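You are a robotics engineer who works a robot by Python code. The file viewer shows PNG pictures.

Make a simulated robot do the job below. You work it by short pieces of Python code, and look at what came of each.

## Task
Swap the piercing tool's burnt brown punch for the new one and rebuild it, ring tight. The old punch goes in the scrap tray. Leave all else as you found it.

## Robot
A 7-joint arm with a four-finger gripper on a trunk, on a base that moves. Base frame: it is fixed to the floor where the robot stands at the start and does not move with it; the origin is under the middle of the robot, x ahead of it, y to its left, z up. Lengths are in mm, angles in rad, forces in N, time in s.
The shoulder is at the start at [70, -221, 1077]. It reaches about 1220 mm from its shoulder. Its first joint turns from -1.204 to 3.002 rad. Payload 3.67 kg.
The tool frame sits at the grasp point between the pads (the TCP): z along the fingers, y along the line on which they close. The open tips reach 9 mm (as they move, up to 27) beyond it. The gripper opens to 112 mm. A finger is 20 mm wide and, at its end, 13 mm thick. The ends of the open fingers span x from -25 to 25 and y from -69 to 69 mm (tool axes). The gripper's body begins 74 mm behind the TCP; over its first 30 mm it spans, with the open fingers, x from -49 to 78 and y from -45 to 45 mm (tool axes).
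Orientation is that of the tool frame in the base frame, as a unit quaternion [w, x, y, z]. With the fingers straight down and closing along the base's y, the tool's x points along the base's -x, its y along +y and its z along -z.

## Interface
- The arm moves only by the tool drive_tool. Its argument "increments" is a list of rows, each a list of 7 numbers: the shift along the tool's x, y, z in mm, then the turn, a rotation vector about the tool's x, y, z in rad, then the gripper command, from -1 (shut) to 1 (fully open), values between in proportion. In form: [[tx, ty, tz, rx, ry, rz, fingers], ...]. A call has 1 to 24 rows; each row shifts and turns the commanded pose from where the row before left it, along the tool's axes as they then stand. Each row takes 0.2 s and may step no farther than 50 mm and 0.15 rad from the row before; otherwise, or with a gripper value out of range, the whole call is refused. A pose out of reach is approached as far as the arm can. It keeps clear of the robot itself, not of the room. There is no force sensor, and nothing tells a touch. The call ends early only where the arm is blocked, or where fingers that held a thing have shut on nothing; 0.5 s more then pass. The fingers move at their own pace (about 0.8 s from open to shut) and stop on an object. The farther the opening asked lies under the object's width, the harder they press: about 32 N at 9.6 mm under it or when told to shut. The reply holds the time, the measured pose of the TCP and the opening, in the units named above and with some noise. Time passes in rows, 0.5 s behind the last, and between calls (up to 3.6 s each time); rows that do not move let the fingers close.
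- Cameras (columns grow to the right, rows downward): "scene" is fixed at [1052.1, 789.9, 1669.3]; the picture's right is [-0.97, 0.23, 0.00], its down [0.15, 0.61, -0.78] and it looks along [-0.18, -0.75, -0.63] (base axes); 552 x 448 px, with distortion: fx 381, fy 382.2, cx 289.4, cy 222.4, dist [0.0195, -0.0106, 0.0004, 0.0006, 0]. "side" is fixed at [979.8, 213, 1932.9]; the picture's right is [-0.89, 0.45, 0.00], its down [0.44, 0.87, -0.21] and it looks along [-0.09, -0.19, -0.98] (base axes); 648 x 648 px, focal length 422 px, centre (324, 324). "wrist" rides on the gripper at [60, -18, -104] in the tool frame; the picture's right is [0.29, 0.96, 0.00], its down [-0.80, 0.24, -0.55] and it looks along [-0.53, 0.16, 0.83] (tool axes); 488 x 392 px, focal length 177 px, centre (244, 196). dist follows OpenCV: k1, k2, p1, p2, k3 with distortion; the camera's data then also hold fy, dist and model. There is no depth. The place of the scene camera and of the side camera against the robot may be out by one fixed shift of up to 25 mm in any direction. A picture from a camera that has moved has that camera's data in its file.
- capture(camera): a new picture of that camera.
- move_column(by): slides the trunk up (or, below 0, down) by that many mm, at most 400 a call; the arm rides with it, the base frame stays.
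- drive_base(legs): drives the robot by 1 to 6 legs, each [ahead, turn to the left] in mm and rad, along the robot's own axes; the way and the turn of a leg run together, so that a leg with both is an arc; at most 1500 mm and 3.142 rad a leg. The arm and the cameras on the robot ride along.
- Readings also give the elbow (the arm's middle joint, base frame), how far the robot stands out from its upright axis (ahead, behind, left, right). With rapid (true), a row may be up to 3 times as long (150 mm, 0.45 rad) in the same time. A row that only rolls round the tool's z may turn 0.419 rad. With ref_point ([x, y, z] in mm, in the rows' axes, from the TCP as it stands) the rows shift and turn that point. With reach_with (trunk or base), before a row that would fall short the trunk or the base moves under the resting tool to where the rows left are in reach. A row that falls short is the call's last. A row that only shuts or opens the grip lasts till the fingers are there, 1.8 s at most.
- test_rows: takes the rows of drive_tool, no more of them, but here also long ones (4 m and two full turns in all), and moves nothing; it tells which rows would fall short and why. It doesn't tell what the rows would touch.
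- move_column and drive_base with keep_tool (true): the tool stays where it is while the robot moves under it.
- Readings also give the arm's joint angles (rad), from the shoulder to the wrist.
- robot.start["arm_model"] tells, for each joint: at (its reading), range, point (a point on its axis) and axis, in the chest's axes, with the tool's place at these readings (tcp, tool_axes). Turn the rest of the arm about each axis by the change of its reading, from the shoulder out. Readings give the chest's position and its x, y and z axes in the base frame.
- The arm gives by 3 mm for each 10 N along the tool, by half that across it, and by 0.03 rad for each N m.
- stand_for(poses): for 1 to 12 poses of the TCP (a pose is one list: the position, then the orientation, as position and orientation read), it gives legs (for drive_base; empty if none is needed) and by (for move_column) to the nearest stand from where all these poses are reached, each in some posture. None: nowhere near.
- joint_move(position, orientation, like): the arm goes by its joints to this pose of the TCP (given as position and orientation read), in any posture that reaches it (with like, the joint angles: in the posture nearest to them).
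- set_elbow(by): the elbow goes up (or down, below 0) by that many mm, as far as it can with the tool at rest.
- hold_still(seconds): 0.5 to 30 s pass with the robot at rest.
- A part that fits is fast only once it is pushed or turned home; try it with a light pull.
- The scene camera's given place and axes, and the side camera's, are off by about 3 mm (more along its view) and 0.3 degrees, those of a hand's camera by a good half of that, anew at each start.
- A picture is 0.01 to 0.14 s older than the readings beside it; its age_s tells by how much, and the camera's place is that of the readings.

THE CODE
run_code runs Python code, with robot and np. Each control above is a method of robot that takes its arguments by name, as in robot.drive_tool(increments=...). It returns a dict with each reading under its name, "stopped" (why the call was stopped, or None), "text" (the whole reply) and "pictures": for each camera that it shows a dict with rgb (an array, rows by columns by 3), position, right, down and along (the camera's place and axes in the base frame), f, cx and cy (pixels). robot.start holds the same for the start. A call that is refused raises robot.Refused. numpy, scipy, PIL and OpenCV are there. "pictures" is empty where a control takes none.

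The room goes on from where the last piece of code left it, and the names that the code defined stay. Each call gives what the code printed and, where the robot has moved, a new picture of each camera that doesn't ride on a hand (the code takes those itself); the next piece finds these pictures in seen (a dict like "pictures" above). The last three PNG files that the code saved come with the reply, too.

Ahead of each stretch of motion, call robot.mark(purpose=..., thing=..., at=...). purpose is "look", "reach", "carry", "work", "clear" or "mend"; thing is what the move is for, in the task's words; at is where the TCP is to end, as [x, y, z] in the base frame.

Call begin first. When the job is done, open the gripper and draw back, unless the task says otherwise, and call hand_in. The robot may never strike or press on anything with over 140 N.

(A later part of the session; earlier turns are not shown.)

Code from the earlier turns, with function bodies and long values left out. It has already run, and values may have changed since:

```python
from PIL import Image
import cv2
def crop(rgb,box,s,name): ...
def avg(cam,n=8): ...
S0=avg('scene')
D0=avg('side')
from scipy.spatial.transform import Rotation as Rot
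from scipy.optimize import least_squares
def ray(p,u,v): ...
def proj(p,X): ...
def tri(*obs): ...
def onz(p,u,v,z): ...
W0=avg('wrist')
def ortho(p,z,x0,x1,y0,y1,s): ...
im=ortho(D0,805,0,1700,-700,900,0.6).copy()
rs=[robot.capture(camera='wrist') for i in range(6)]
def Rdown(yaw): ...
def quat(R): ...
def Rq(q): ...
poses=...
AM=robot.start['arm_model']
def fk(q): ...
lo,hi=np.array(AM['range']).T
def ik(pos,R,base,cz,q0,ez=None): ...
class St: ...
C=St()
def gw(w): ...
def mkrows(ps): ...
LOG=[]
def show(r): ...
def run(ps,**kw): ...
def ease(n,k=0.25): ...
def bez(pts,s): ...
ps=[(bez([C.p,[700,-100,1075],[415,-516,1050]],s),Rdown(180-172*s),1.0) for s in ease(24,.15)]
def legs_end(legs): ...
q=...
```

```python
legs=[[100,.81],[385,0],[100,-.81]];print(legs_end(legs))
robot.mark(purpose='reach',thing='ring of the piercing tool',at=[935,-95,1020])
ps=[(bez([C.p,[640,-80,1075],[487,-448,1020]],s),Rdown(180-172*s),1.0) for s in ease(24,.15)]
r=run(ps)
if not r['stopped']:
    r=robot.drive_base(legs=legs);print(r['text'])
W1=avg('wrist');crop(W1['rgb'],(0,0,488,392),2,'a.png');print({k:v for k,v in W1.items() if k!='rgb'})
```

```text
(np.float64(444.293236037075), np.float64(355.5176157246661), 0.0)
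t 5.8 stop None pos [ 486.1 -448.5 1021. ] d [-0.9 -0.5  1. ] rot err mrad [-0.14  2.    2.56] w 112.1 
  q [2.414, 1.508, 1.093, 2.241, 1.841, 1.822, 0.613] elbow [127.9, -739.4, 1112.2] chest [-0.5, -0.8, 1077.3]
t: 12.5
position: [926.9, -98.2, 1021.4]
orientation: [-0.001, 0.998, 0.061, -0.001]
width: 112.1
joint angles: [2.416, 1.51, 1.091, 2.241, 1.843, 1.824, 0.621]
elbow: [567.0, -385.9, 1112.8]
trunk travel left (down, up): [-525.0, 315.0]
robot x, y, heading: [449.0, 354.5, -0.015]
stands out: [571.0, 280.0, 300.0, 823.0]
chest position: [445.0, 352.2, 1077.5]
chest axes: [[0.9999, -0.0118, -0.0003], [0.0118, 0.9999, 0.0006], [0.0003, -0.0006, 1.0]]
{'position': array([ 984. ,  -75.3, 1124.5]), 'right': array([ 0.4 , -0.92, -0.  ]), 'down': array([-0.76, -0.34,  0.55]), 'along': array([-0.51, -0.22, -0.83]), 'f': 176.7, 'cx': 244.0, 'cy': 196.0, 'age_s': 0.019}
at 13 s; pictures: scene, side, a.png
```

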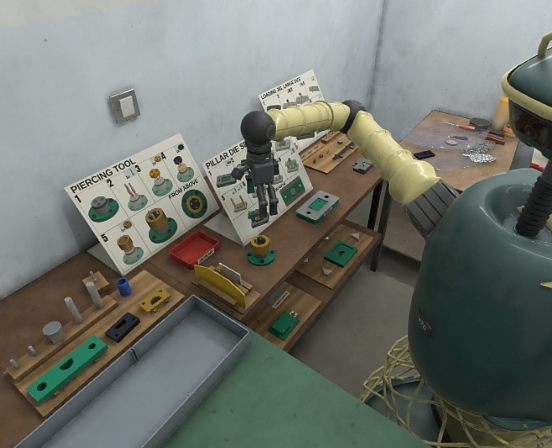

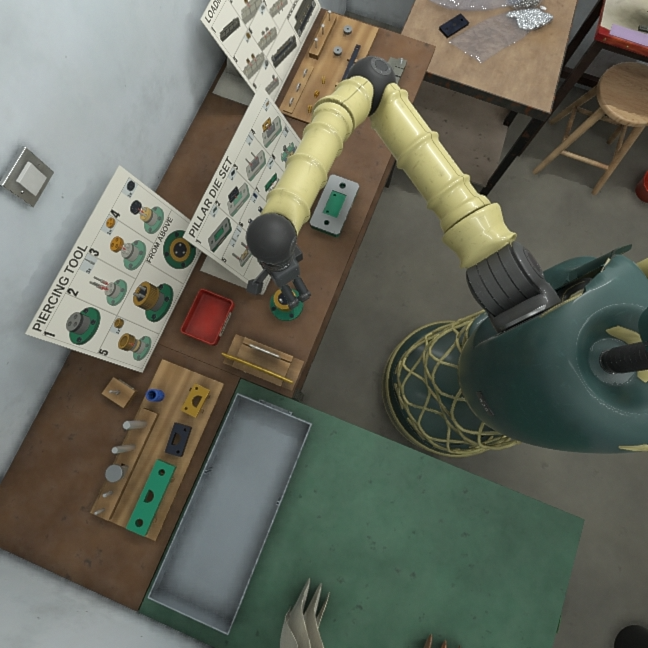

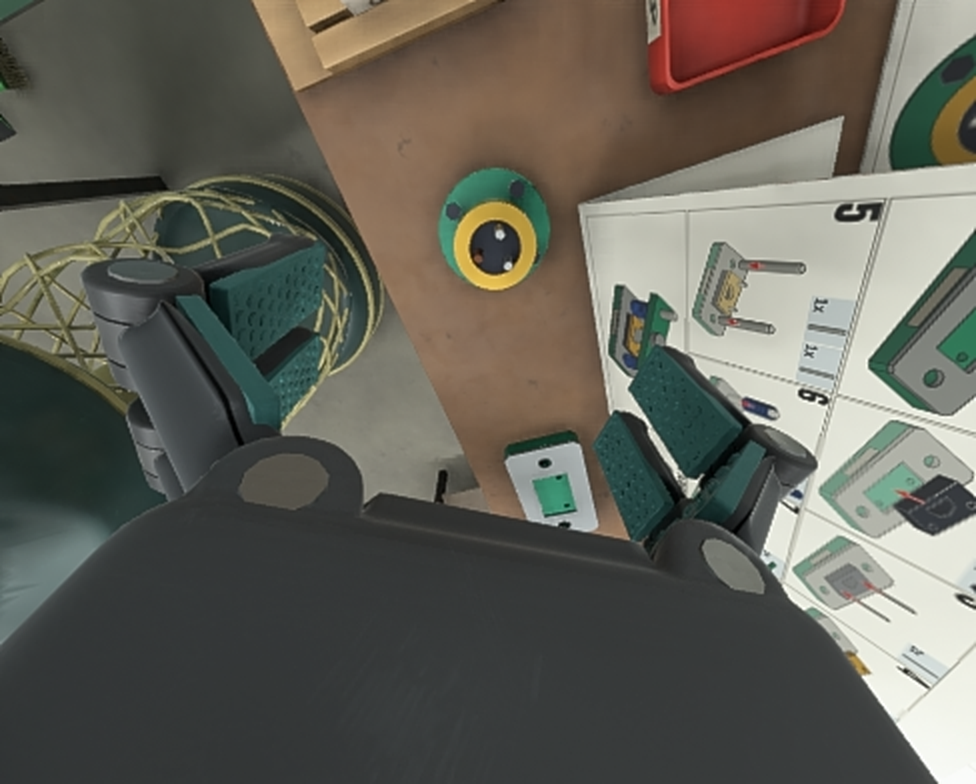

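```python
print(r['orientation'],r['position'])
for k in ('position','right','down','along'): print(k,list(W1[k]),list(W0[k]))
crop(W1['rgb'],(212,78,284,150),14,'a.png')
def camR(p): 
    M=np.stack([p['right'],p['down'],p['along']],1);U,_,Vt=np.linalg.svd(M);return U@Vt
Rtc=Rdown(180).T@camR(W0)
print(np.round(Rtc,4).tolist())
Rt=camR(W1)@Rtc.T;print(np.round(Rt,4).tolist(),np.degrees(np.arctan2(Rt[1,0],Rt[0,0])))
print(Rt.T@(W1['position']-np.array(r['position'])), Rdown(180).T@(W0['position']-np.array(robot.start['position'])))
print(onz(W1,247.5,123,870))
print(tri((W1,247.5,123),(W0,20+80/3,100+464/3)))
```

```text
[-0.001, 0.998, 0.061, -0.001] [926.9, -98.2, 1021.4]
position [np.float64(984.0), np.float64(-75.3), np.float64(1124.5)] [np.float64(373.4), np.float64(312.5), np.float64(1192.8)]
right [np.float64(0.4019), np.float64(-0.9156), np.float64(-0.0026)] [np.float64(-0.2877), np.float64(0.9577), np.float64(0.0004)]
down [np.float64(-0.7616), np.float64(-0.3358), np.float64(0.5543)] [np.float64(0.797), np.float64(0.2391), np.float64(0.5547)]
along [np.float64(-0.5084), np.float64(-0.2207), np.float64(-0.8323)] [np.float64(0.5312), np.float64(0.1599), np.float64(-0.8321)]
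[[0.2877, -0.797, -0.5311], [0.9577, 0.2391, 0.1599], [-0.0004, -0.5547, 0.8321]]
[[0.9926, 0.1215, -0.0008], [0.1215, -0.9926, 0.003], [-0.0004, -0.003, -1.0]] 6.977695408350898
[  59.42  -16.11 -103.07] [  61.6  -16.7 -103.1]
[939.45 -99.3  870.  ]
(array([ 936.99, -102.42,  866.12]), [3.2, 3.2])
at 13 s; pictures: a.png
```

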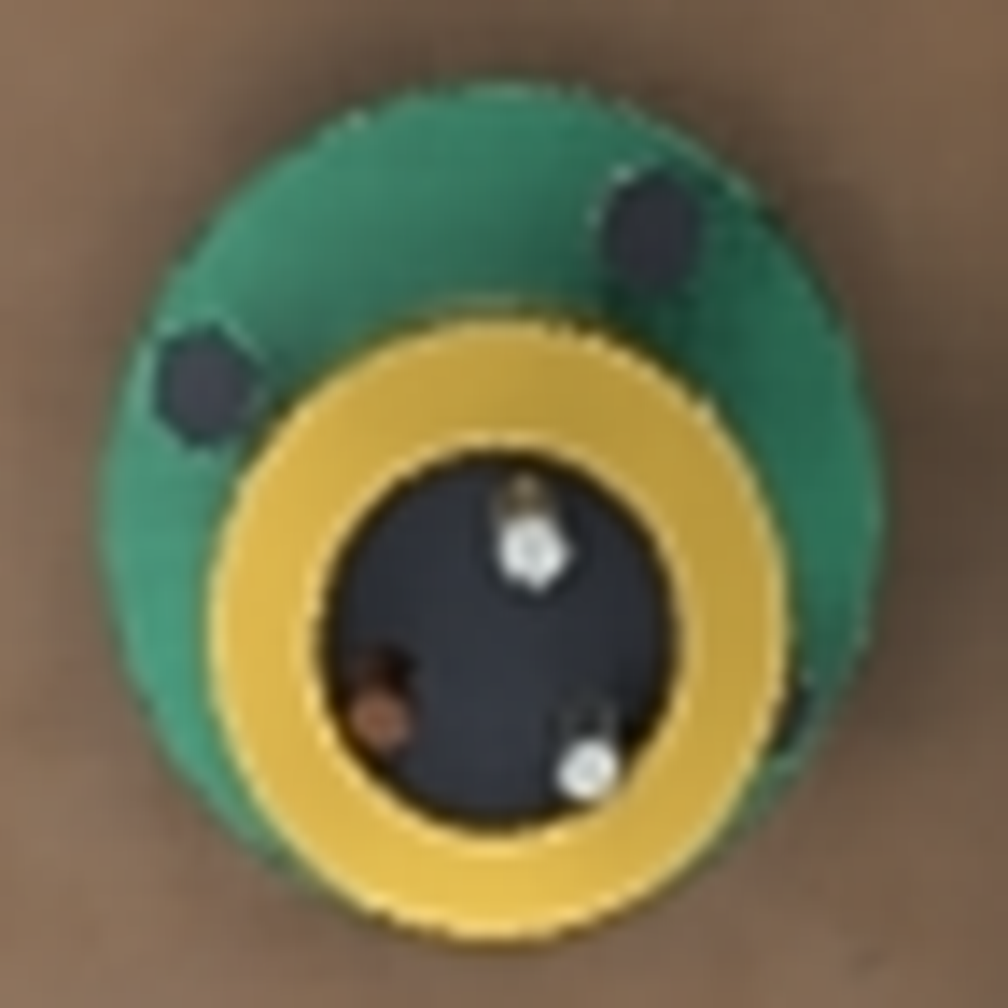

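```python
Ttc=np.array([60.,-17.3,-103.5])
def tcp_from(p):
    R=camR(p)@Rtc.T;return np.array(p['position'])-R@Ttc,R
def yawof(R): return np.degrees(np.arctan2(R[1,0],R[0,0]))
C.p,_=tcp_from(W1);C.yaw=6.9;C.R=Rdown(C.yaw);print(C.p)
def path(pts,yaw=None,w=None,n=None,vs=30,ws=0.125,k=.25):
    yaw=C.yaw if yaw is None else yaw;g=C.g if w is None else gw(w)
    pts=[C.p]+list(pts);ss=np.linspace(0,1,200);B=np.array([bez(pts,s) for s in ss]);L=np.r_[0,np.cumsum(np.linalg.norm(np.diff(B,axis=0),axis=1))]
    if n is None:n=int(np.ceil(max(L[-1]/vs,abs(np.radians(yaw-C.yaw))/ws*1.05,1)))
    out=[]
    for s in ease(n,k):
        u=np.interp(s*L[-1],L,ss) if L[-1]>1e-6 else s
        out.append((bez(pts,u),Rdown(C.yaw+(yaw-C.yaw)*s),g))
    return out,yaw
def go(*pts,**kw):
    ps,yaw=path(pts,**kw);r=run(ps);C.yaw=yaw;return r
VIEWS={'W0':W0,'W1':W1}
OFFS=[]
def look(name,n=8):
    W=avg('wrist',n);VIEWS[name]=W;p,R=tcp_from(W);W['tcp']=p;W['R']=R;W['w']=C.last['width'];W['cmd']=(C.p.copy(),C.R.copy())
    OFFS.append(R.T@(W['position']-np.array(C.last['position'])))
    print(name,'cam-tcp',p,'minus cmd',p-C.p,'yaw',round(yawof(R),2),'rot err mrad',1000*Rot.from_matrix(R@C.R.T).as_rotvec());return W
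robot.mark(purpose='reach',thing='ring of the piercing tool',at=[939,-99,915])
r=go([939,-99,915],yaw=-122,w=78)
W2=look('W2');crop(W2['rgb'],(0,0,488,392),2,'a.png');crop(W2['rgb'],(150,90,340,260),6,'b.png')
```

```text
[ 926.47  -99.45 1020.97]
t 16.8 stop None pos [940.6 -99.3 914.5] d [ 1.6 -0.3 -0.5] rot err mrad [0.78 2.72 0.93] w 78.3 
  q [2.337, 1.536, 0.932, 2.272, 1.676, 1.655, 2.852] elbow [556.9, -386.9, 1093.4] chest [444.6, 352.2, 1077.5]
W2 cam-tcp [939.82 -99.12 915.65] minus cmd [ 0.82 -0.12  0.65] yaw -122.04 rot err mrad [ 0.41  4.28 -0.67]
at 17 s; pictures: scene, side, a.png, b.png
```

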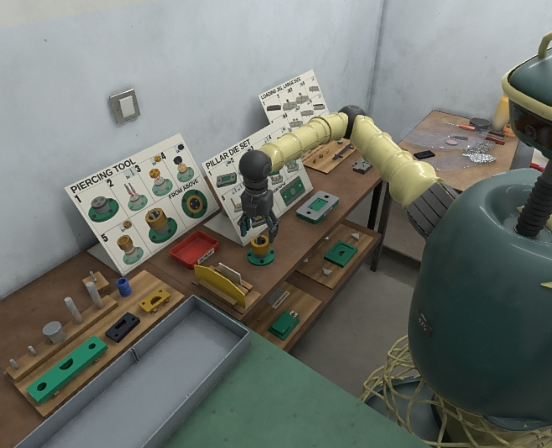

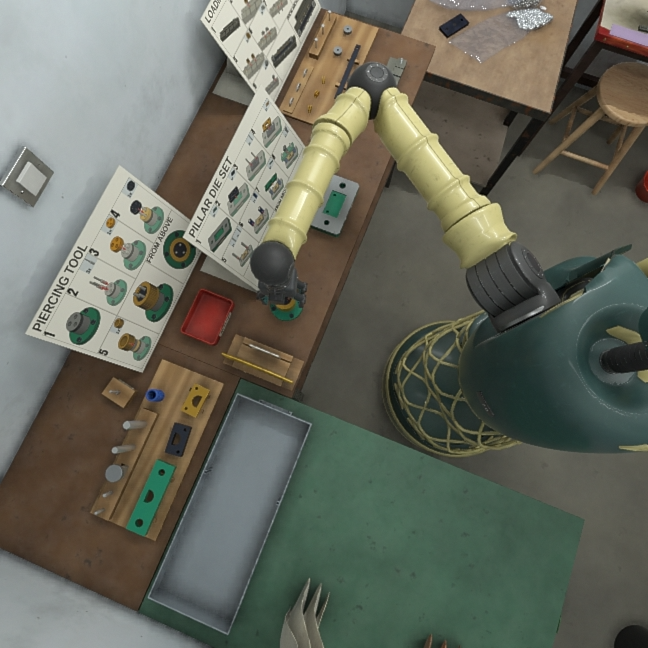

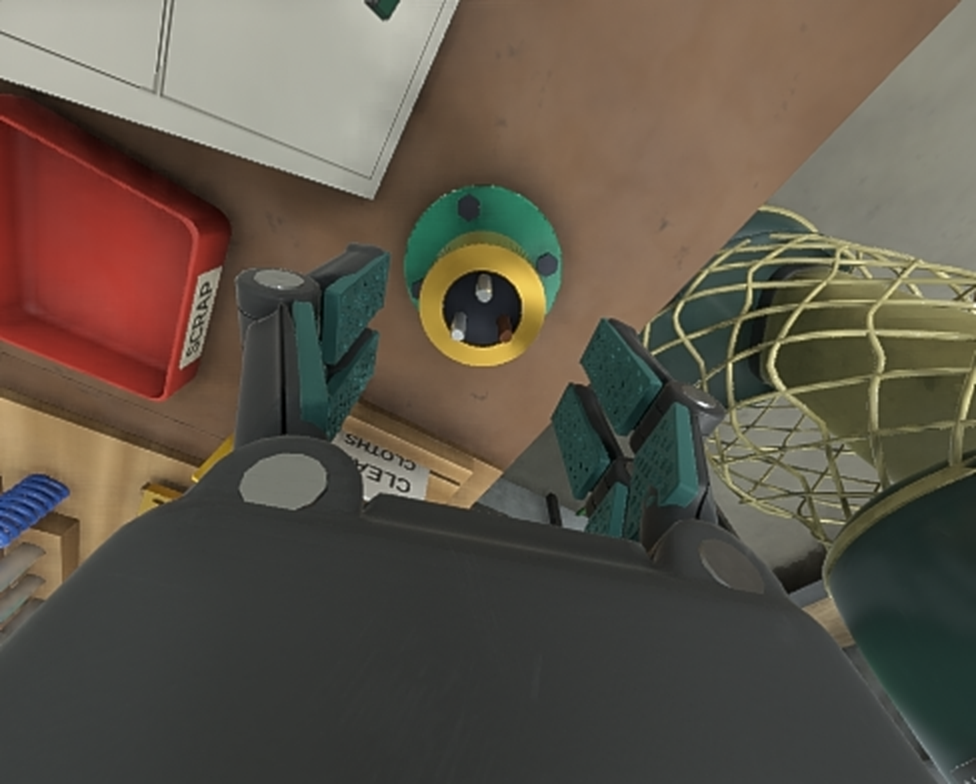

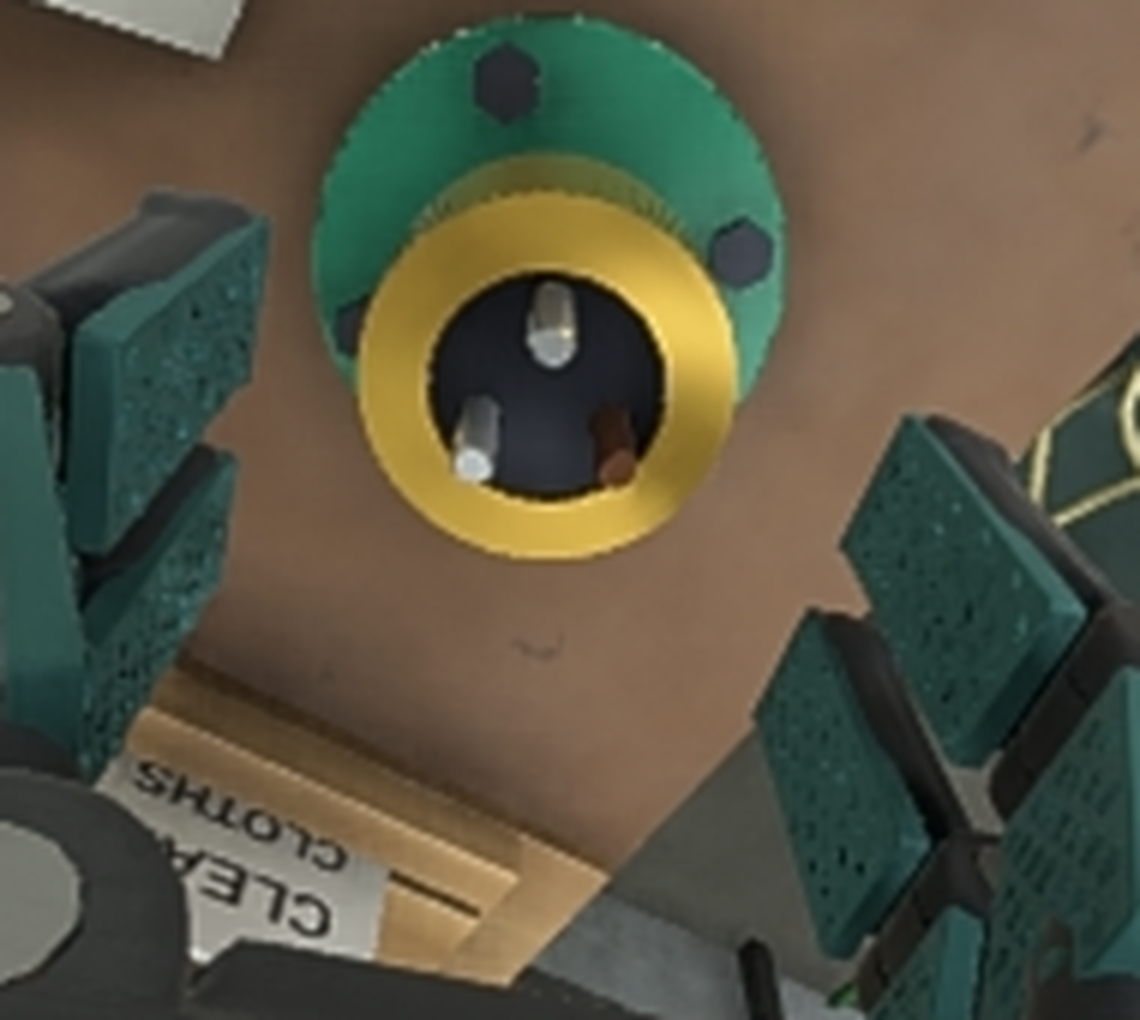

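```python
from scipy.ndimage import map_coordinates,gaussian_filter1d
def samp(rgb,uv): 
    return np.stack([map_coordinates(rgb[...,c].astype(float),[uv[...,1]-.5,uv[...,0]-.5],order=1,mode='nearest') for c in range(3)],-1)
def circ(c,r,ang): a=np.radians(ang);return np.array(c)+r*np.stack([np.cos(a),np.sin(a),0*a],1)
def edges(W,c,r,feat,sign,ang=np.arange(0,360,5.),span=3,thr=0):
    uv=proj(W,circ(c,r,ang));t=proj(W,circ(c,r,ang+.5))-uv;n=np.stack([t[:,1],-t[:,0]],1);n/=np.linalg.norm(n,axis=1)[:,None]
    n*=np.sign(((proj(W,circ(c,r+1,ang))-uv)*n).sum(1))[:,None]
    s=np.arange(-span-2,span+2.01,.1);v=feat(samp(W['rgb'],uv[:,None]+n[:,None]*s[None,:,None]))
    g=gaussian_filter1d(v,6,axis=1,order=1)*10;g=np.abs(g) if sign==0 else g*sign
    g=g[:,20:-20];i=g.argmax(1);ok=(i>0)&(i<g.shape[1]-1)&(g.max(1)>thr)
    return (uv+n*s[20:-20][i][:,None])[ok]
yel=lambda a:(a[...,0]+a[...,1])/2-a[...,2]
lum=lambda a:a@np.array([.3,.59,.11])
grn=lambda a:a[...,1]-a[...,0]
def backz(W,uv,z):
    d=W['along']+np.outer((uv[:,0]-W['cx'])/W['f'],W['right'])+np.outer((uv[:,1]-W['cy'])/W['f'],W['down'])
    return W['position']+d*((z-W['position'][2])/d[:,2])[:,None]
def fitc(W,uv,z):
    X=backz(W,uv,z)[:,:2];c=X.mean(0)
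    s=least_squares(lambda p:np.linalg.norm(X-p[:2],axis=1)-p[2],[*c,np.linalg.norm(X-c,axis=1).mean()],loss='soft_l1',f_scale=.2);return s.x,np.median(np.abs(s.fun))
def b2(u,v): return (W2,150+u/6,90+v/6)
def b1(u,v): return (W1,212+u/14,78+v/14)
print('tips',tri(b1(381,716),b2(617,467)),tri(b1(531,550),b2(473,464)),tri(b1(588,769),b2(552,347)))
print('bolt',tri(b1(205,388),(W0,20+85/3,100+407/3)))
print('card',tri((W1,580/2,205/2),b2(222,58)))
E={}
for nm,W,uv in (('W1',W1,(247.6,123)),('W2',W2,(241.3,152))):
    c=onz(W,*uv,868)
    for key,r0,f,sg in (('out',29,yel,-1),('in',18,lum,1)):
        cc=c.copy();rr=r0
        for it in range(3):
            e=edges(W,cc,rr,f,sg,span=4 if it==0 else 2);x,res=fitc(W,e,868);cc[:2]=x[:2];rr=x[2]
        E[nm,key]=e;print(nm,key,x,res,fitc(W,e,860)[0])
TC=dict(position=Ttc,right=Rtc[:,0],down=Rtc[:,1],along=Rtc[:,2],f=176.7,cx=244.,cy=196.)
def ony(u,v,y,T=None):
    o,d=ray(T or TC,u,v);return o+d*(y-o[1])/d[1]
for (u,v),y in [((271,219),-39),((251,380),-39),((238,460),-39),((224,585),-39),((906,417),39),((840,546),39),((807,610),39),((753,714),39),((1062,630),39),((957,765),39),((112,345),-39),((103,550),-39)]:
    print(ony(150+u/6,90+v/6,y))
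for (u,v),y in [((426,67),-56),((423,159),-56),((420,203),-56),((417,272),-56),((921,217),56),((880,286),56),((860,320),56),((829,368),56)]:
    print(ony(20+u/3,100+v/3,y))
```

```text
tips (array([930.62, -92.63, 875.89]), [2.0, 2.0]) (array([950.27, -99.67, 878.58]), [2.1, 2.1]) (array([ 934.68, -112.95,  878.02]), [2.1, 2.1])
bolt (array([920.2 , -92.21, 829.19]), [35.2, 35.2])
card (array([ 984.61, -155.86,  805.99]), [1.3, 1.3])
W1 out [ 937.78 -100.22   28.41] 0.1338280559096745 [ 936.34 -101.     29.29]
W1 in [ 937.5  -100.37   17.8 ] 0.13390767444120044 [ 936.05 -101.15   18.36]
W2 out [ 939.98 -104.39   28.14] 0.10217676476363557 [ 940.88 -101.49   29.63]
W2 in [ 939.99 -104.26   17.81] 0.06604215749467812 [ 940.88 -101.36   18.75]
[ 27.57 -39.    11.13]
[  9.1  -39.    12.59]
[ -0.67 -39.    11.57]
[-19.98 -39.    13.9 ]
[23.26 39.   23.54]
[ 3.75 39.   23.75]
[-7.17 39.   23.94]
[-27.06  39.    24.42]
[ 23.77  39.   -26.23]
[  6.03  39.   -24.39]
[ 29.94 -39.   -35.48]
[ 13.48 -39.   -34.52]
[ 26.52 -56.     3.61]
[  7.5  -56.     4.01]
[ -2.63 -56.     3.32]
[-21.1  -56.     3.17]
[23.3  56.   11.47]
[ 3.08 56.   10.81]
[-8.06 56.   10.36]
[-26.53  56.    10.85]
at 17 s; pictures: none, as the robot has not moved
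```

```python
for nm in ('W0','W1'): VIEWS[nm]['tcp'],VIEWS[nm]['R']=tcp_from(VIEWS[nm])
HE=np.zeros(6)
def tcam(he=None):
    he=HE if he is None else he;Rc=Rot.from_rotvec(he[3:]/1000).as_matrix()@Rtc
    return dict(position=Ttc+he[:3],right=Rc[:,0],down=Rc[:,1],along=Rc[:,2],f=176.7,cx=244.,cy=196.)
def cal(W,he=None):
    T=tcam(he);R=W['R'];o=dict(W);o.update(position=W['tcp']+R@T['position'],right=R@T['right'],down=R@T['down'],along=R@T['along']);return o
FP=[((150+u/6,90+v/6),x,y,0) for (u,v),x,y in [((271,219),25,-39),((251,380),5,-39),((238,460),-5,-39),((224,585),-25,-39),((906,417),25,39),((840,546),5,39),((807,610),-5,39),((753,714),-25,39)]]
FP+=[((20+u/3,100+v/3),x,y,1) for (u,v),x,y in [((426,67),25,-56),((423,159),5,-56),((420,203),-5,-56),((417,272),-25,-56),((921,217),25,56),((880,286),5,56),((860,320),-5,56),((829,368),-25,56)]]
PT=[(b1(381,716),b2(617,467)),(b1(531,550),b2(473,464)),(b1(588,769),b2(552,347)),((W1,580/2,205/2),b2(222,58))]
for nm,W,angs in (('W1',W1,np.arange(-70,130,4.)),('W2',W2,np.arange(-215,-10,4.))):
    cc=np.array([936,-101,812.]) if nm=='W1' else np.array([941,-102,812.]);rr=46
    for it in range(3):
        e=edges(W,cc,rr,grn,-1,ang=angs,span=4);x,res=fitc(W,e,812);cc[:2]=x[:2];rr=x[2]
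    E[nm,'fl']=e;print(nm,x,res)
def resid(x):
    he=x[:6];c=x[6:9];r=[he[:3]/2,he[3:]/3]
    for (nm,key),e in E.items():
        W=cal(VIEWS[nm],he);z=x[12] if key=='fl' else c[2]
        r.append((np.linalg.norm(backz(W,e,z)[:,:2]-c[:2],axis=1)-x[{'out':9,'in':10,'fl':11}[key]])/(1.2 if nm=='W1' else .8))
    T=tcam(he)
    for uv,xx,y,i in FP: r.append((proj(T,[xx,y+np.sign(y)*x[15],x[13+i]])[0]-uv)/.8)
    for ob in PT:
        ob=[(cal(W,he),u,v) for W,u,v in ob];X,_=tri(*ob)
        for W,u,v in ob:r.append((proj(W,X)[0]-[u,v])/.3)
    return np.concatenate(r)
s=least_squares(resid,[0,0,0,0,0,0,938,-102,865,28.5,18,46,812,18,8,0],loss='soft_l1');print(s.x,np.sqrt(np.diag(np.linalg.inv(s.jac.T@s.jac))));print(s.fun[-48:])
HE=s.x[:6].copy()
for ob in PT: print(tri(*[(cal(W),u,v) for W,u,v in ob]))
print(tri((cal(W2),241.3,152.5),(cal(W0),20+80/3,100+464/3)))
crop(W0['rgb'],(25,215,95,275),14,'a.png');crop(S0['rgb'],(236,225,286,275),18,'b.png')
```

```text
W1 [ 937.5  -100.25   45.32] 0.1578538107638927
W2 [ 939.86 -104.23   45.25] 0.11195498869289366
[   0.06    1.76    0.01   -0.22    4.25   -1.41  938.31 -102.55  863.9    28.84   18.21   46.41  806.19   21.87    9.18    0.26] [0.65 0.4  2.   1.86 3.12 2.62 0.17 0.21 2.36 0.2  0.14 0.4  3.01 2.19 2.13 0.37]
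[-0.21  0.21 -0.9   0.9  -0.33 -0.66 -1.24  0.24 -0.75 -1.17 -1.18  0.2  -0.64 -0.52 -0.79  0.51 -0.33  0.59 -0.73  0.84 -0.2  -0.7  -0.21  0.1   0.24 -0.44
 -0.32 -0.61  0.2  -2.11 -0.88  0.57  0.02 -0.01  0.03  0.01  0.27 -0.18  0.45  0.15  0.35 -0.25  0.67  0.22 -1.41  0.45 -2.01 -1.21]
(array([930.29, -93.46, 875.98]), [0.0, 0.0])
(array([ 949.95, -100.32,  878.12]), [0.1, 0.1])
(array([ 934.37, -113.65,  877.79]), [0.2, 0.2])
(array([ 985.08, -157.02,  801.87]), [0.7, 0.7])
(array([ 937.68, -104.89,  862.3 ]), [0.0, 0.0])
at 17 s; pictures: a.png, b.png
```

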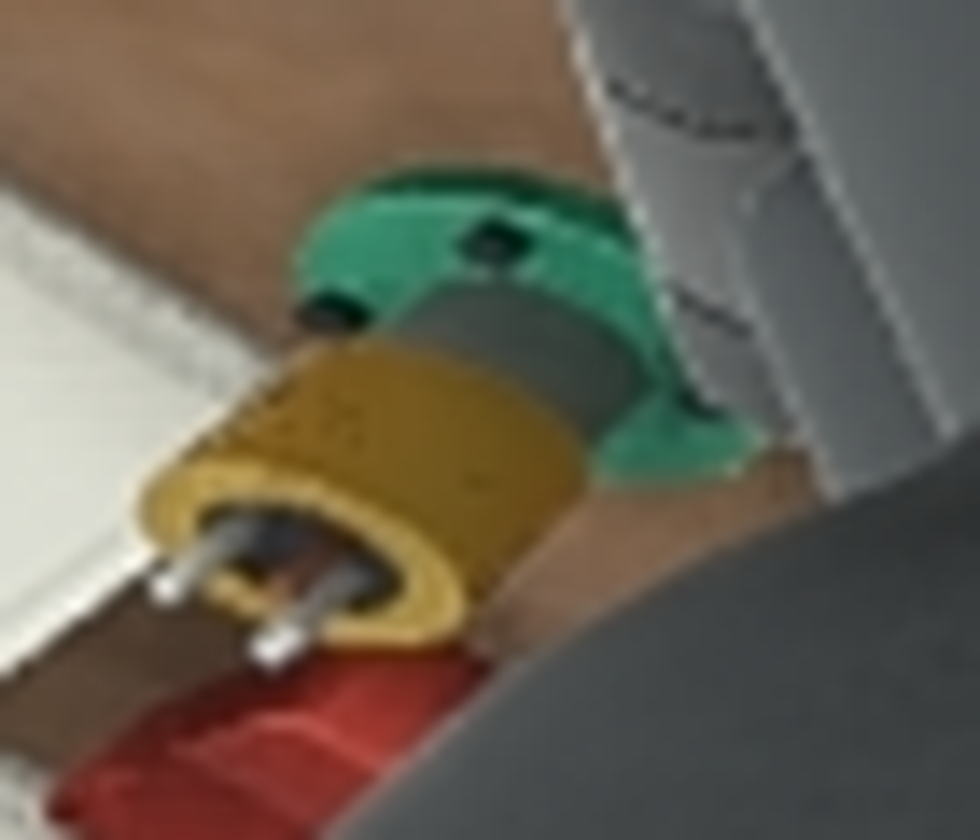

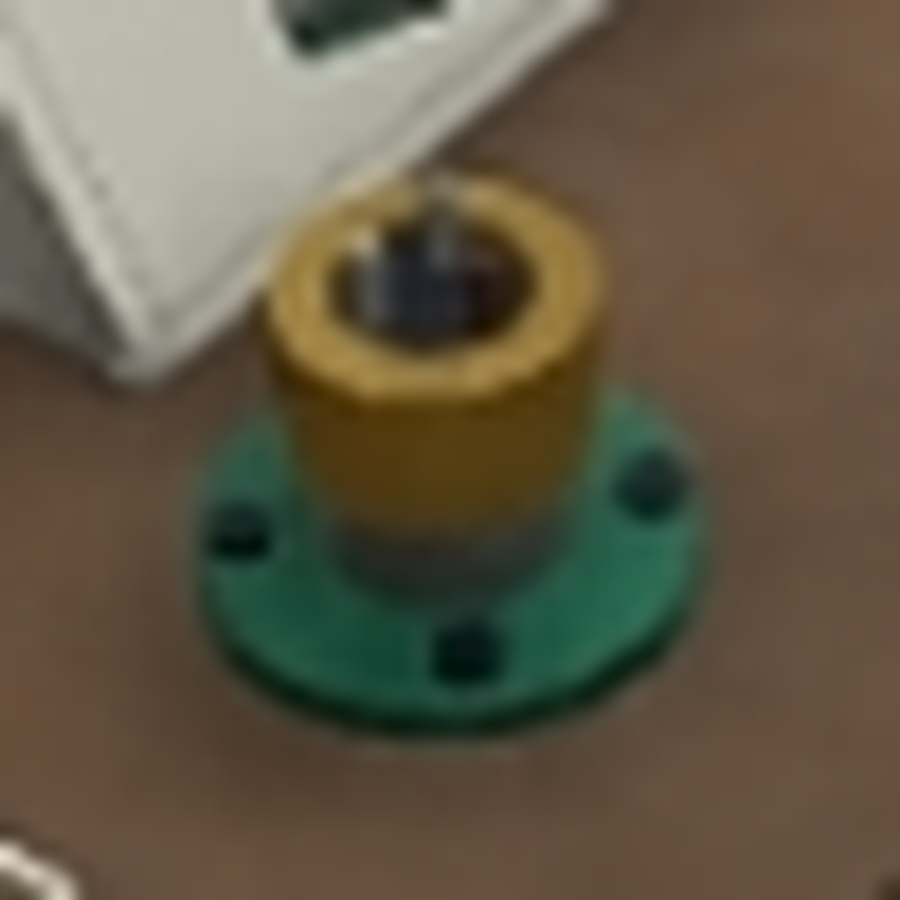

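```python
AX=np.array([938.3,-102.55])
def overlay(W,curves,box,s,name):
    im=np.array(Image.fromarray(W['rgb']).crop(box).resize((int((box[2]-box[0])*s),int((box[3]-box[1])*s)),Image.BICUBIC))
    for X in curves:
        for u,v in (proj(W,X)-box[:2])*s: cv2.circle(im,(int(u),int(v)),1,(255,0,255),-1)
    Image.fromarray(im).save(name)
A=np.arange(0,360,6.)
overlay(cal(W0),[circ([*AX,864],29,A),circ([*AX,831],29,A),circ([*AX,806],46.4,A),circ([*AX,799],46.4,A)],(25,215,95,275),14,'c.png')
robot.mark(purpose='reach',thing='ring of the piercing tool',at=[938.3,-102.5,862])
r=go([937.5,-102.4,890],[937.5,-102.4,862],n=5)
W3=look('W3')
def grip(w=None,g=None):
    return run([(C.p.copy(),C.R.copy(),gw(w) if g is None else g)])
r=grip(g=-1)
W4=look('W4');crop(W3['rgb'],(150,90,340,260),5,'a.png');crop(W4['rgb'],(150,90,340,260),5,'b.png')
```

```text
t 18.1 stop None pos [ 936.6 -101.9  862.3] d [-0.9  0.5  0.3] rot err mrad [1.56 5.44 0.93] w 78.3 
  q [2.283, 1.555, 0.873, 2.283, 1.592, 1.576, 2.841] elbow [549.2, -390.3, 1083.8] chest [444.7, 352.1, 1077.5]
W3 cam-tcp [ 937.34 -101.    864.05] minus cmd [-0.16  1.4   2.05] yaw -121.84 rot err mrad [1.96 4.05 2.75]
t 18.9 stop None pos [ 937.2 -102.6  863.5] d [-0.3 -0.2  1.5] rot err mrad [ 4.47  0.19 -0.04] w 55.6 
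  q [2.283, 1.553, 0.873, 2.281, 1.59, 1.573, 2.843] elbow [549.2, -390.3, 1083.8] chest [444.8, 352.0, 1077.5]
W4 cam-tcp [ 938.53 -101.22  864.44] minus cmd [1.03 1.18 2.44] yaw -122.03 rot err mrad [ 2.32  0.25 -0.57]
at 19 s; pictures: scene, side, c.png, a.png, b.png
```

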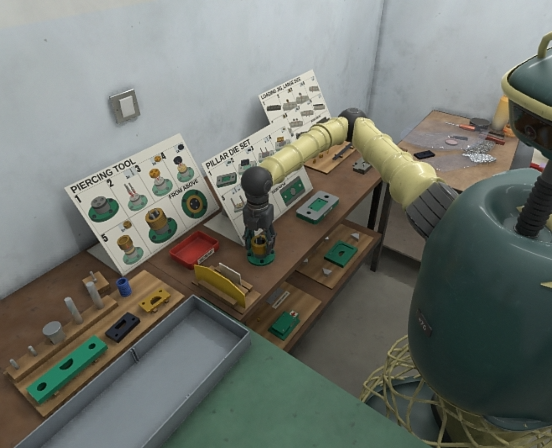

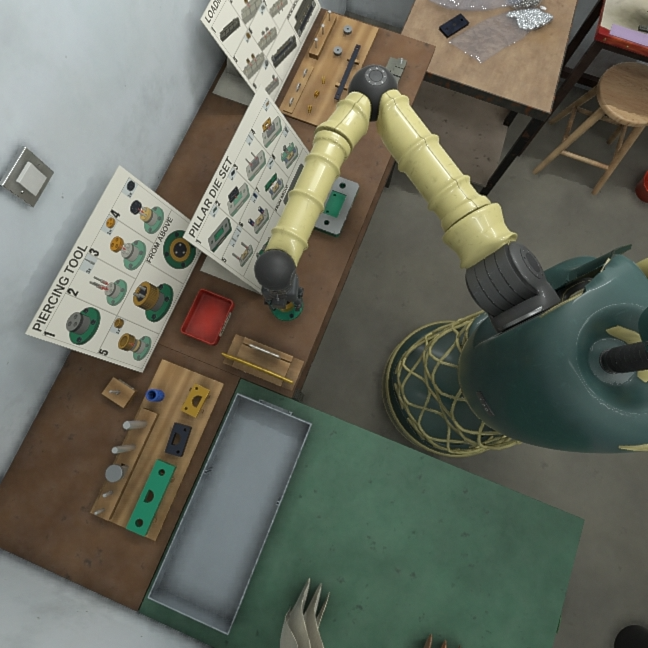

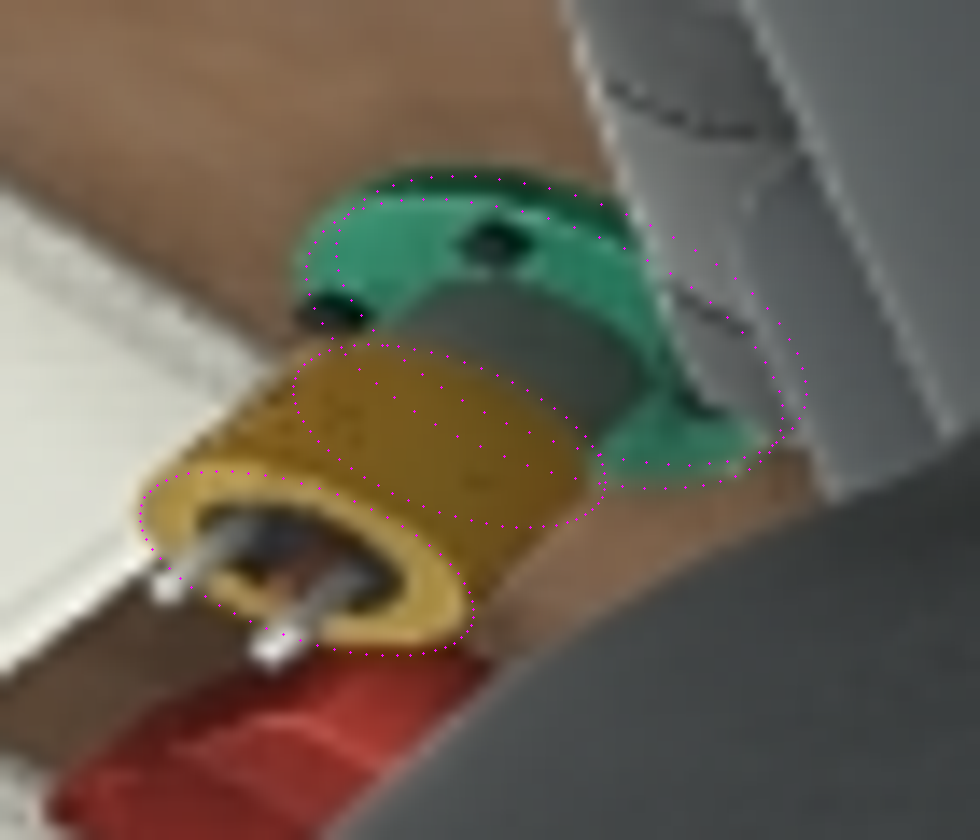

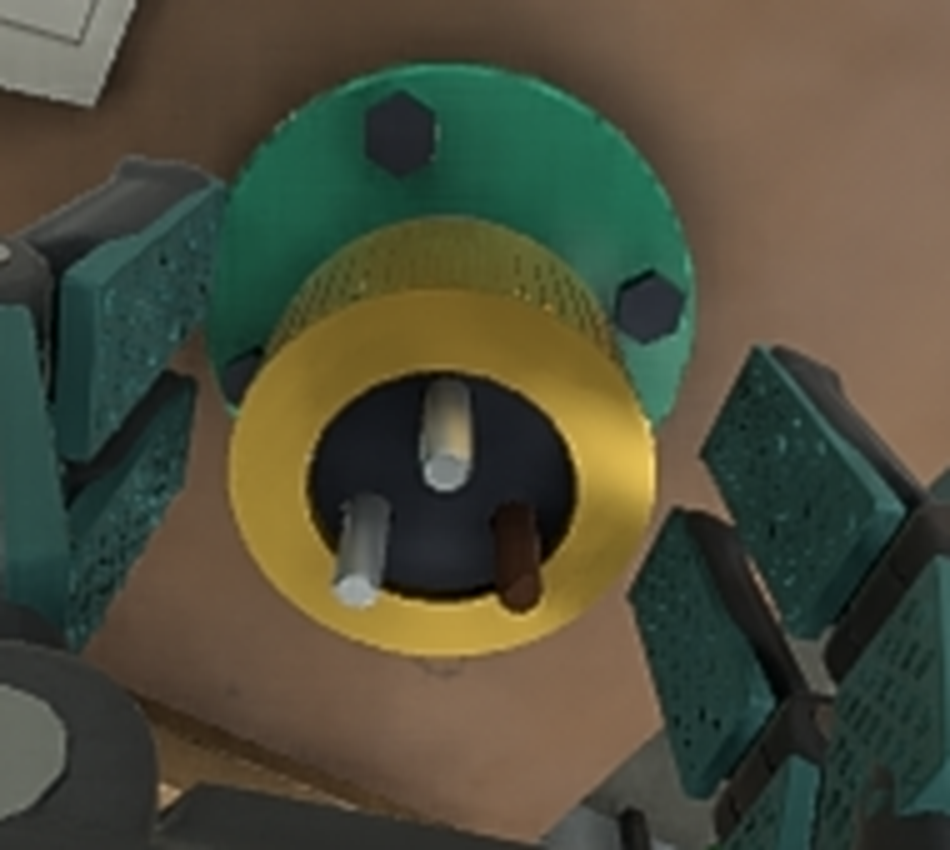

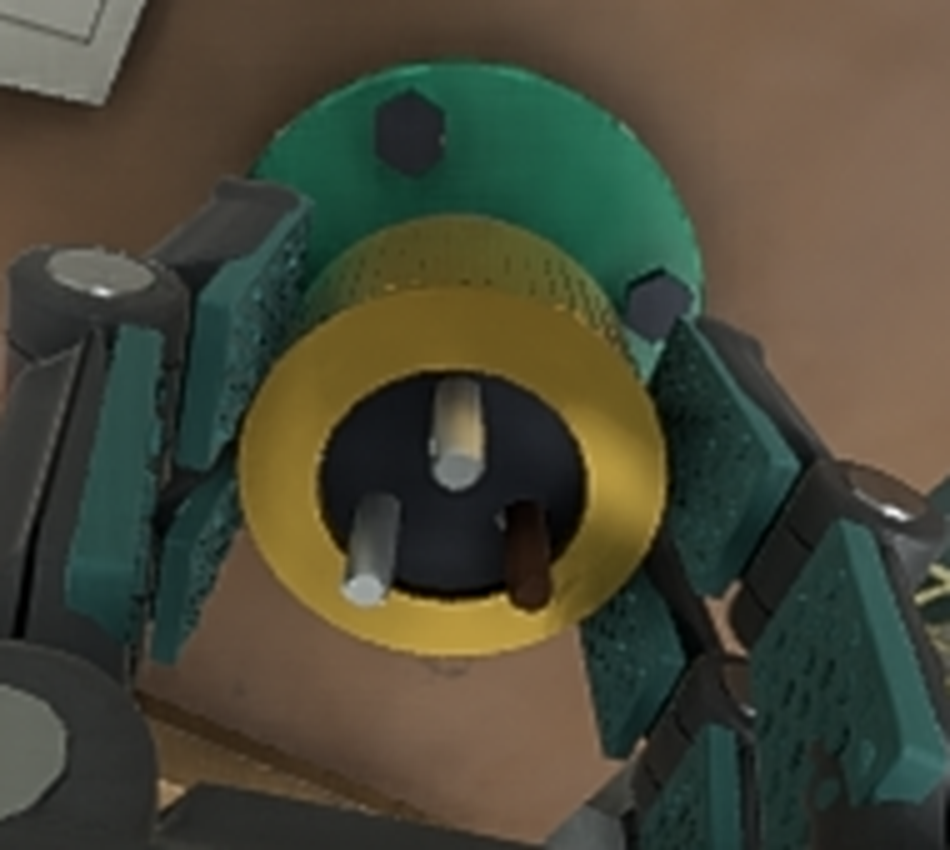

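```python
robot.mark(purpose='work',thing='ring of the piercing tool',at=[938.3,-102.5,866])
r=go([937.7,-102.6,864],yaw=38,n=23,k=.15)
W5=look('W5');crop(W5['rgb'],(150,90,340,260),5,'a.png');crop(W5['rgb'],(0,0,488,392),2,'b.png')
def ringfit(W,c0,ang=None):
    W=cal(W);c=np.array(c0,float);yw=yawof(W['R'])
    for sp in (6,3,2):
        eo=edges(W,c,28.85,yel,-1,ang=yw+np.arange(50,280,4.),span=sp,thr=10);ei=edges(W,c,18.2,yel,1,ang=yw+np.arange(-110,80,4.),span=sp,thr=10)
        s=least_squares(lambda c:np.r_[np.linalg.norm(backz(W,eo,c[2])[:,:2]-c[:2],axis=1)-28.85,np.linalg.norm(backz(W,ei,c[2])[:,:2]-c[:2],axis=1)-18.2],c,loss='soft_l1',f_scale=.2);c=s.x
    return c,W['R'].T@(c-W['tcp']),np.median(np.abs(s.fun))
for W in (W2,W3,W4,W5): print(ringfit(W,[*AX,865]))
```

```text
t 23.9 stop None pos [ 937.1 -102.8  864.1] d [-0.6 -0.2  0.1] rot err mrad [ 2.54 -1.24  4.93] w 55.0 
  q [2.316, 1.555, 0.843, 2.285, 1.588, 1.574, 0.047] elbow [551.4, -387.9, 1082.1] chest [444.9, 351.9, 1077.5]
W5 cam-tcp [ 937.48 -100.53  864.49] minus cmd [-0.22  2.07  0.49] yaw 38.26 rot err mrad [ 1.   -1.71  4.53]
(array([ 938.56, -102.38,  863.42]), array([ 3.33, -0.86, 52.24]), np.float64(0.09114489295148687))
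(array([ 938.52, -100.78,  864.64]), array([-0.81, -0.88, -0.59]), np.float64(0.06651217778975038))
(array([ 938.24, -101.02,  865.43]), array([-0.02,  0.36, -0.99]), np.float64(0.06779835412135427))
(array([ 937.7 , -100.67,  865.58]), array([ 0.1 ,  0.25, -1.09]), np.float64(0.07938451657545365))
at 24 s; pictures: scene, side, a.png, b.png
```

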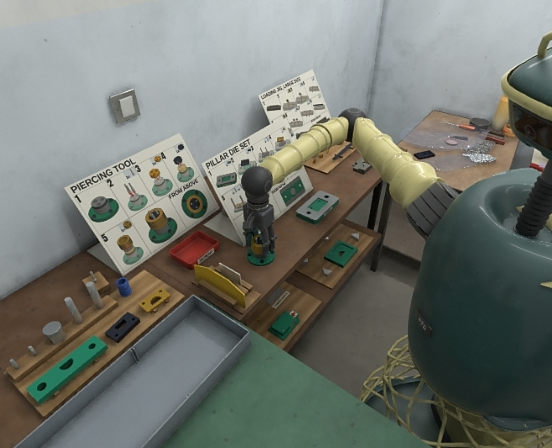

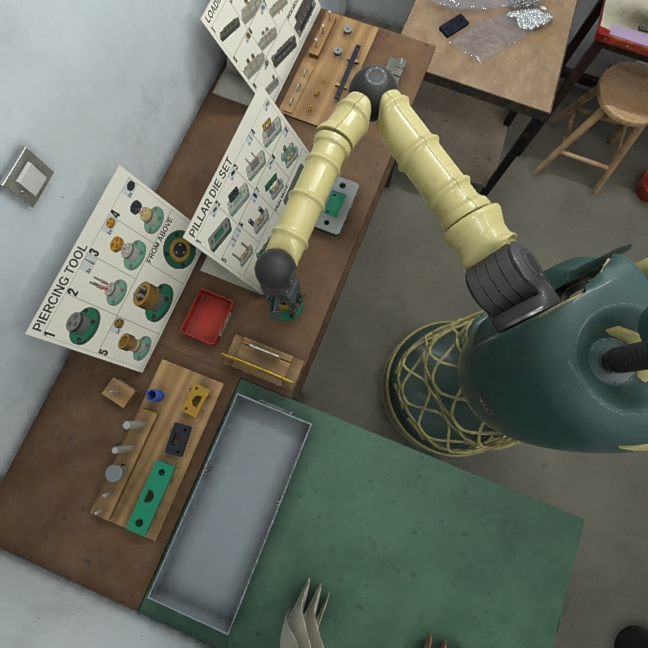

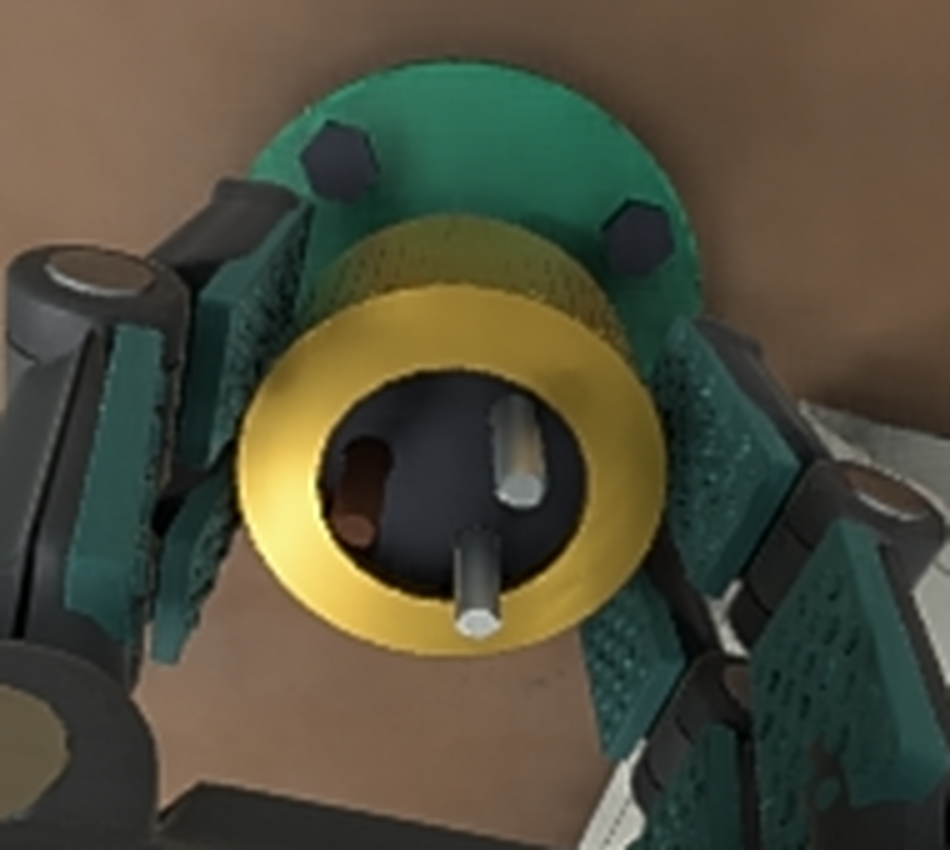

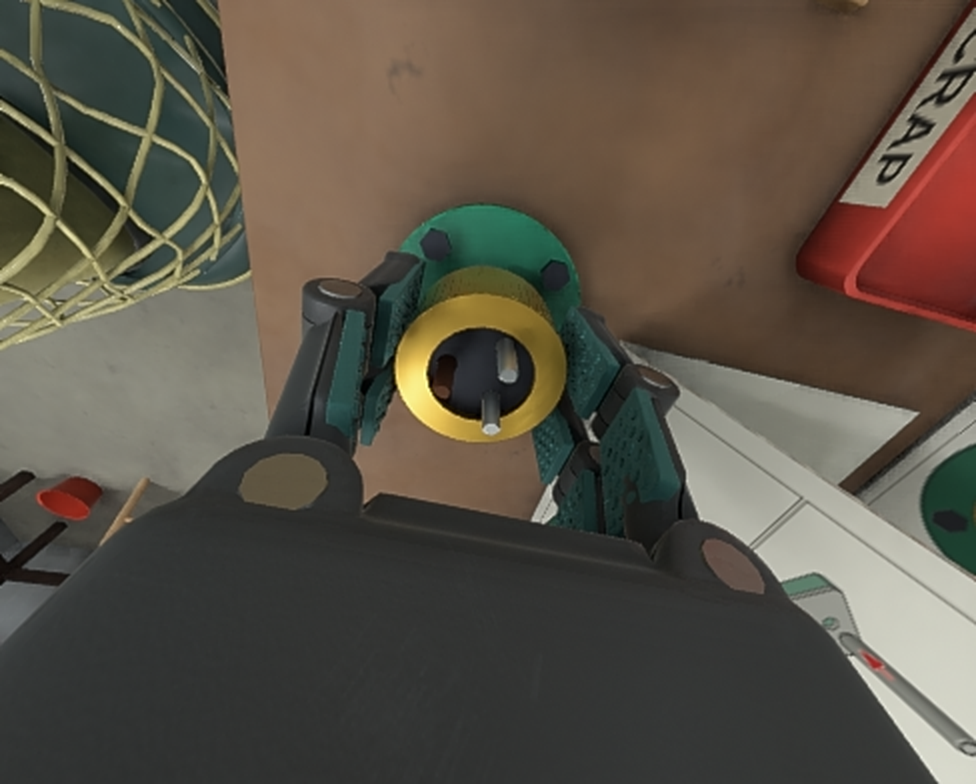

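```python
r=go([937.7,-102.6,867.5],yaw=198,n=23,k=.15)
W6=look('W6');crop(W6['rgb'],(150,90,340,260),5,'a.png');crop(W6['rgb'],(0,0,488,392),2,'b.png')
print(ringfit(W6,[*AX,867]))
```

```text
t 28.7 stop None pos [ 939.3 -102.6  864.3] d [ 1.6  0.  -3.2] rot err mrad [-1.97 -0.31 -0.96] w 55.0 
  q [2.342, 1.552, 0.817, 2.283, 1.592, 1.576, -2.738] elbow [552.2, -390.0, 1083.2] chest [445.3, 351.7, 1077.5]
W6 cam-tcp [ 939.03 -103.09  865.54] minus cmd [ 1.33 -0.49 -1.96] yaw -162.04 rot err mrad [-1.36  2.09 -0.76]
(array([ 939.02, -102.7 ,  866.34]), array([-0.11,  0.37, -0.8 ]), np.float64(0.07355389445530491))
at 29 s; pictures: scene, side, a.png, b.png
```

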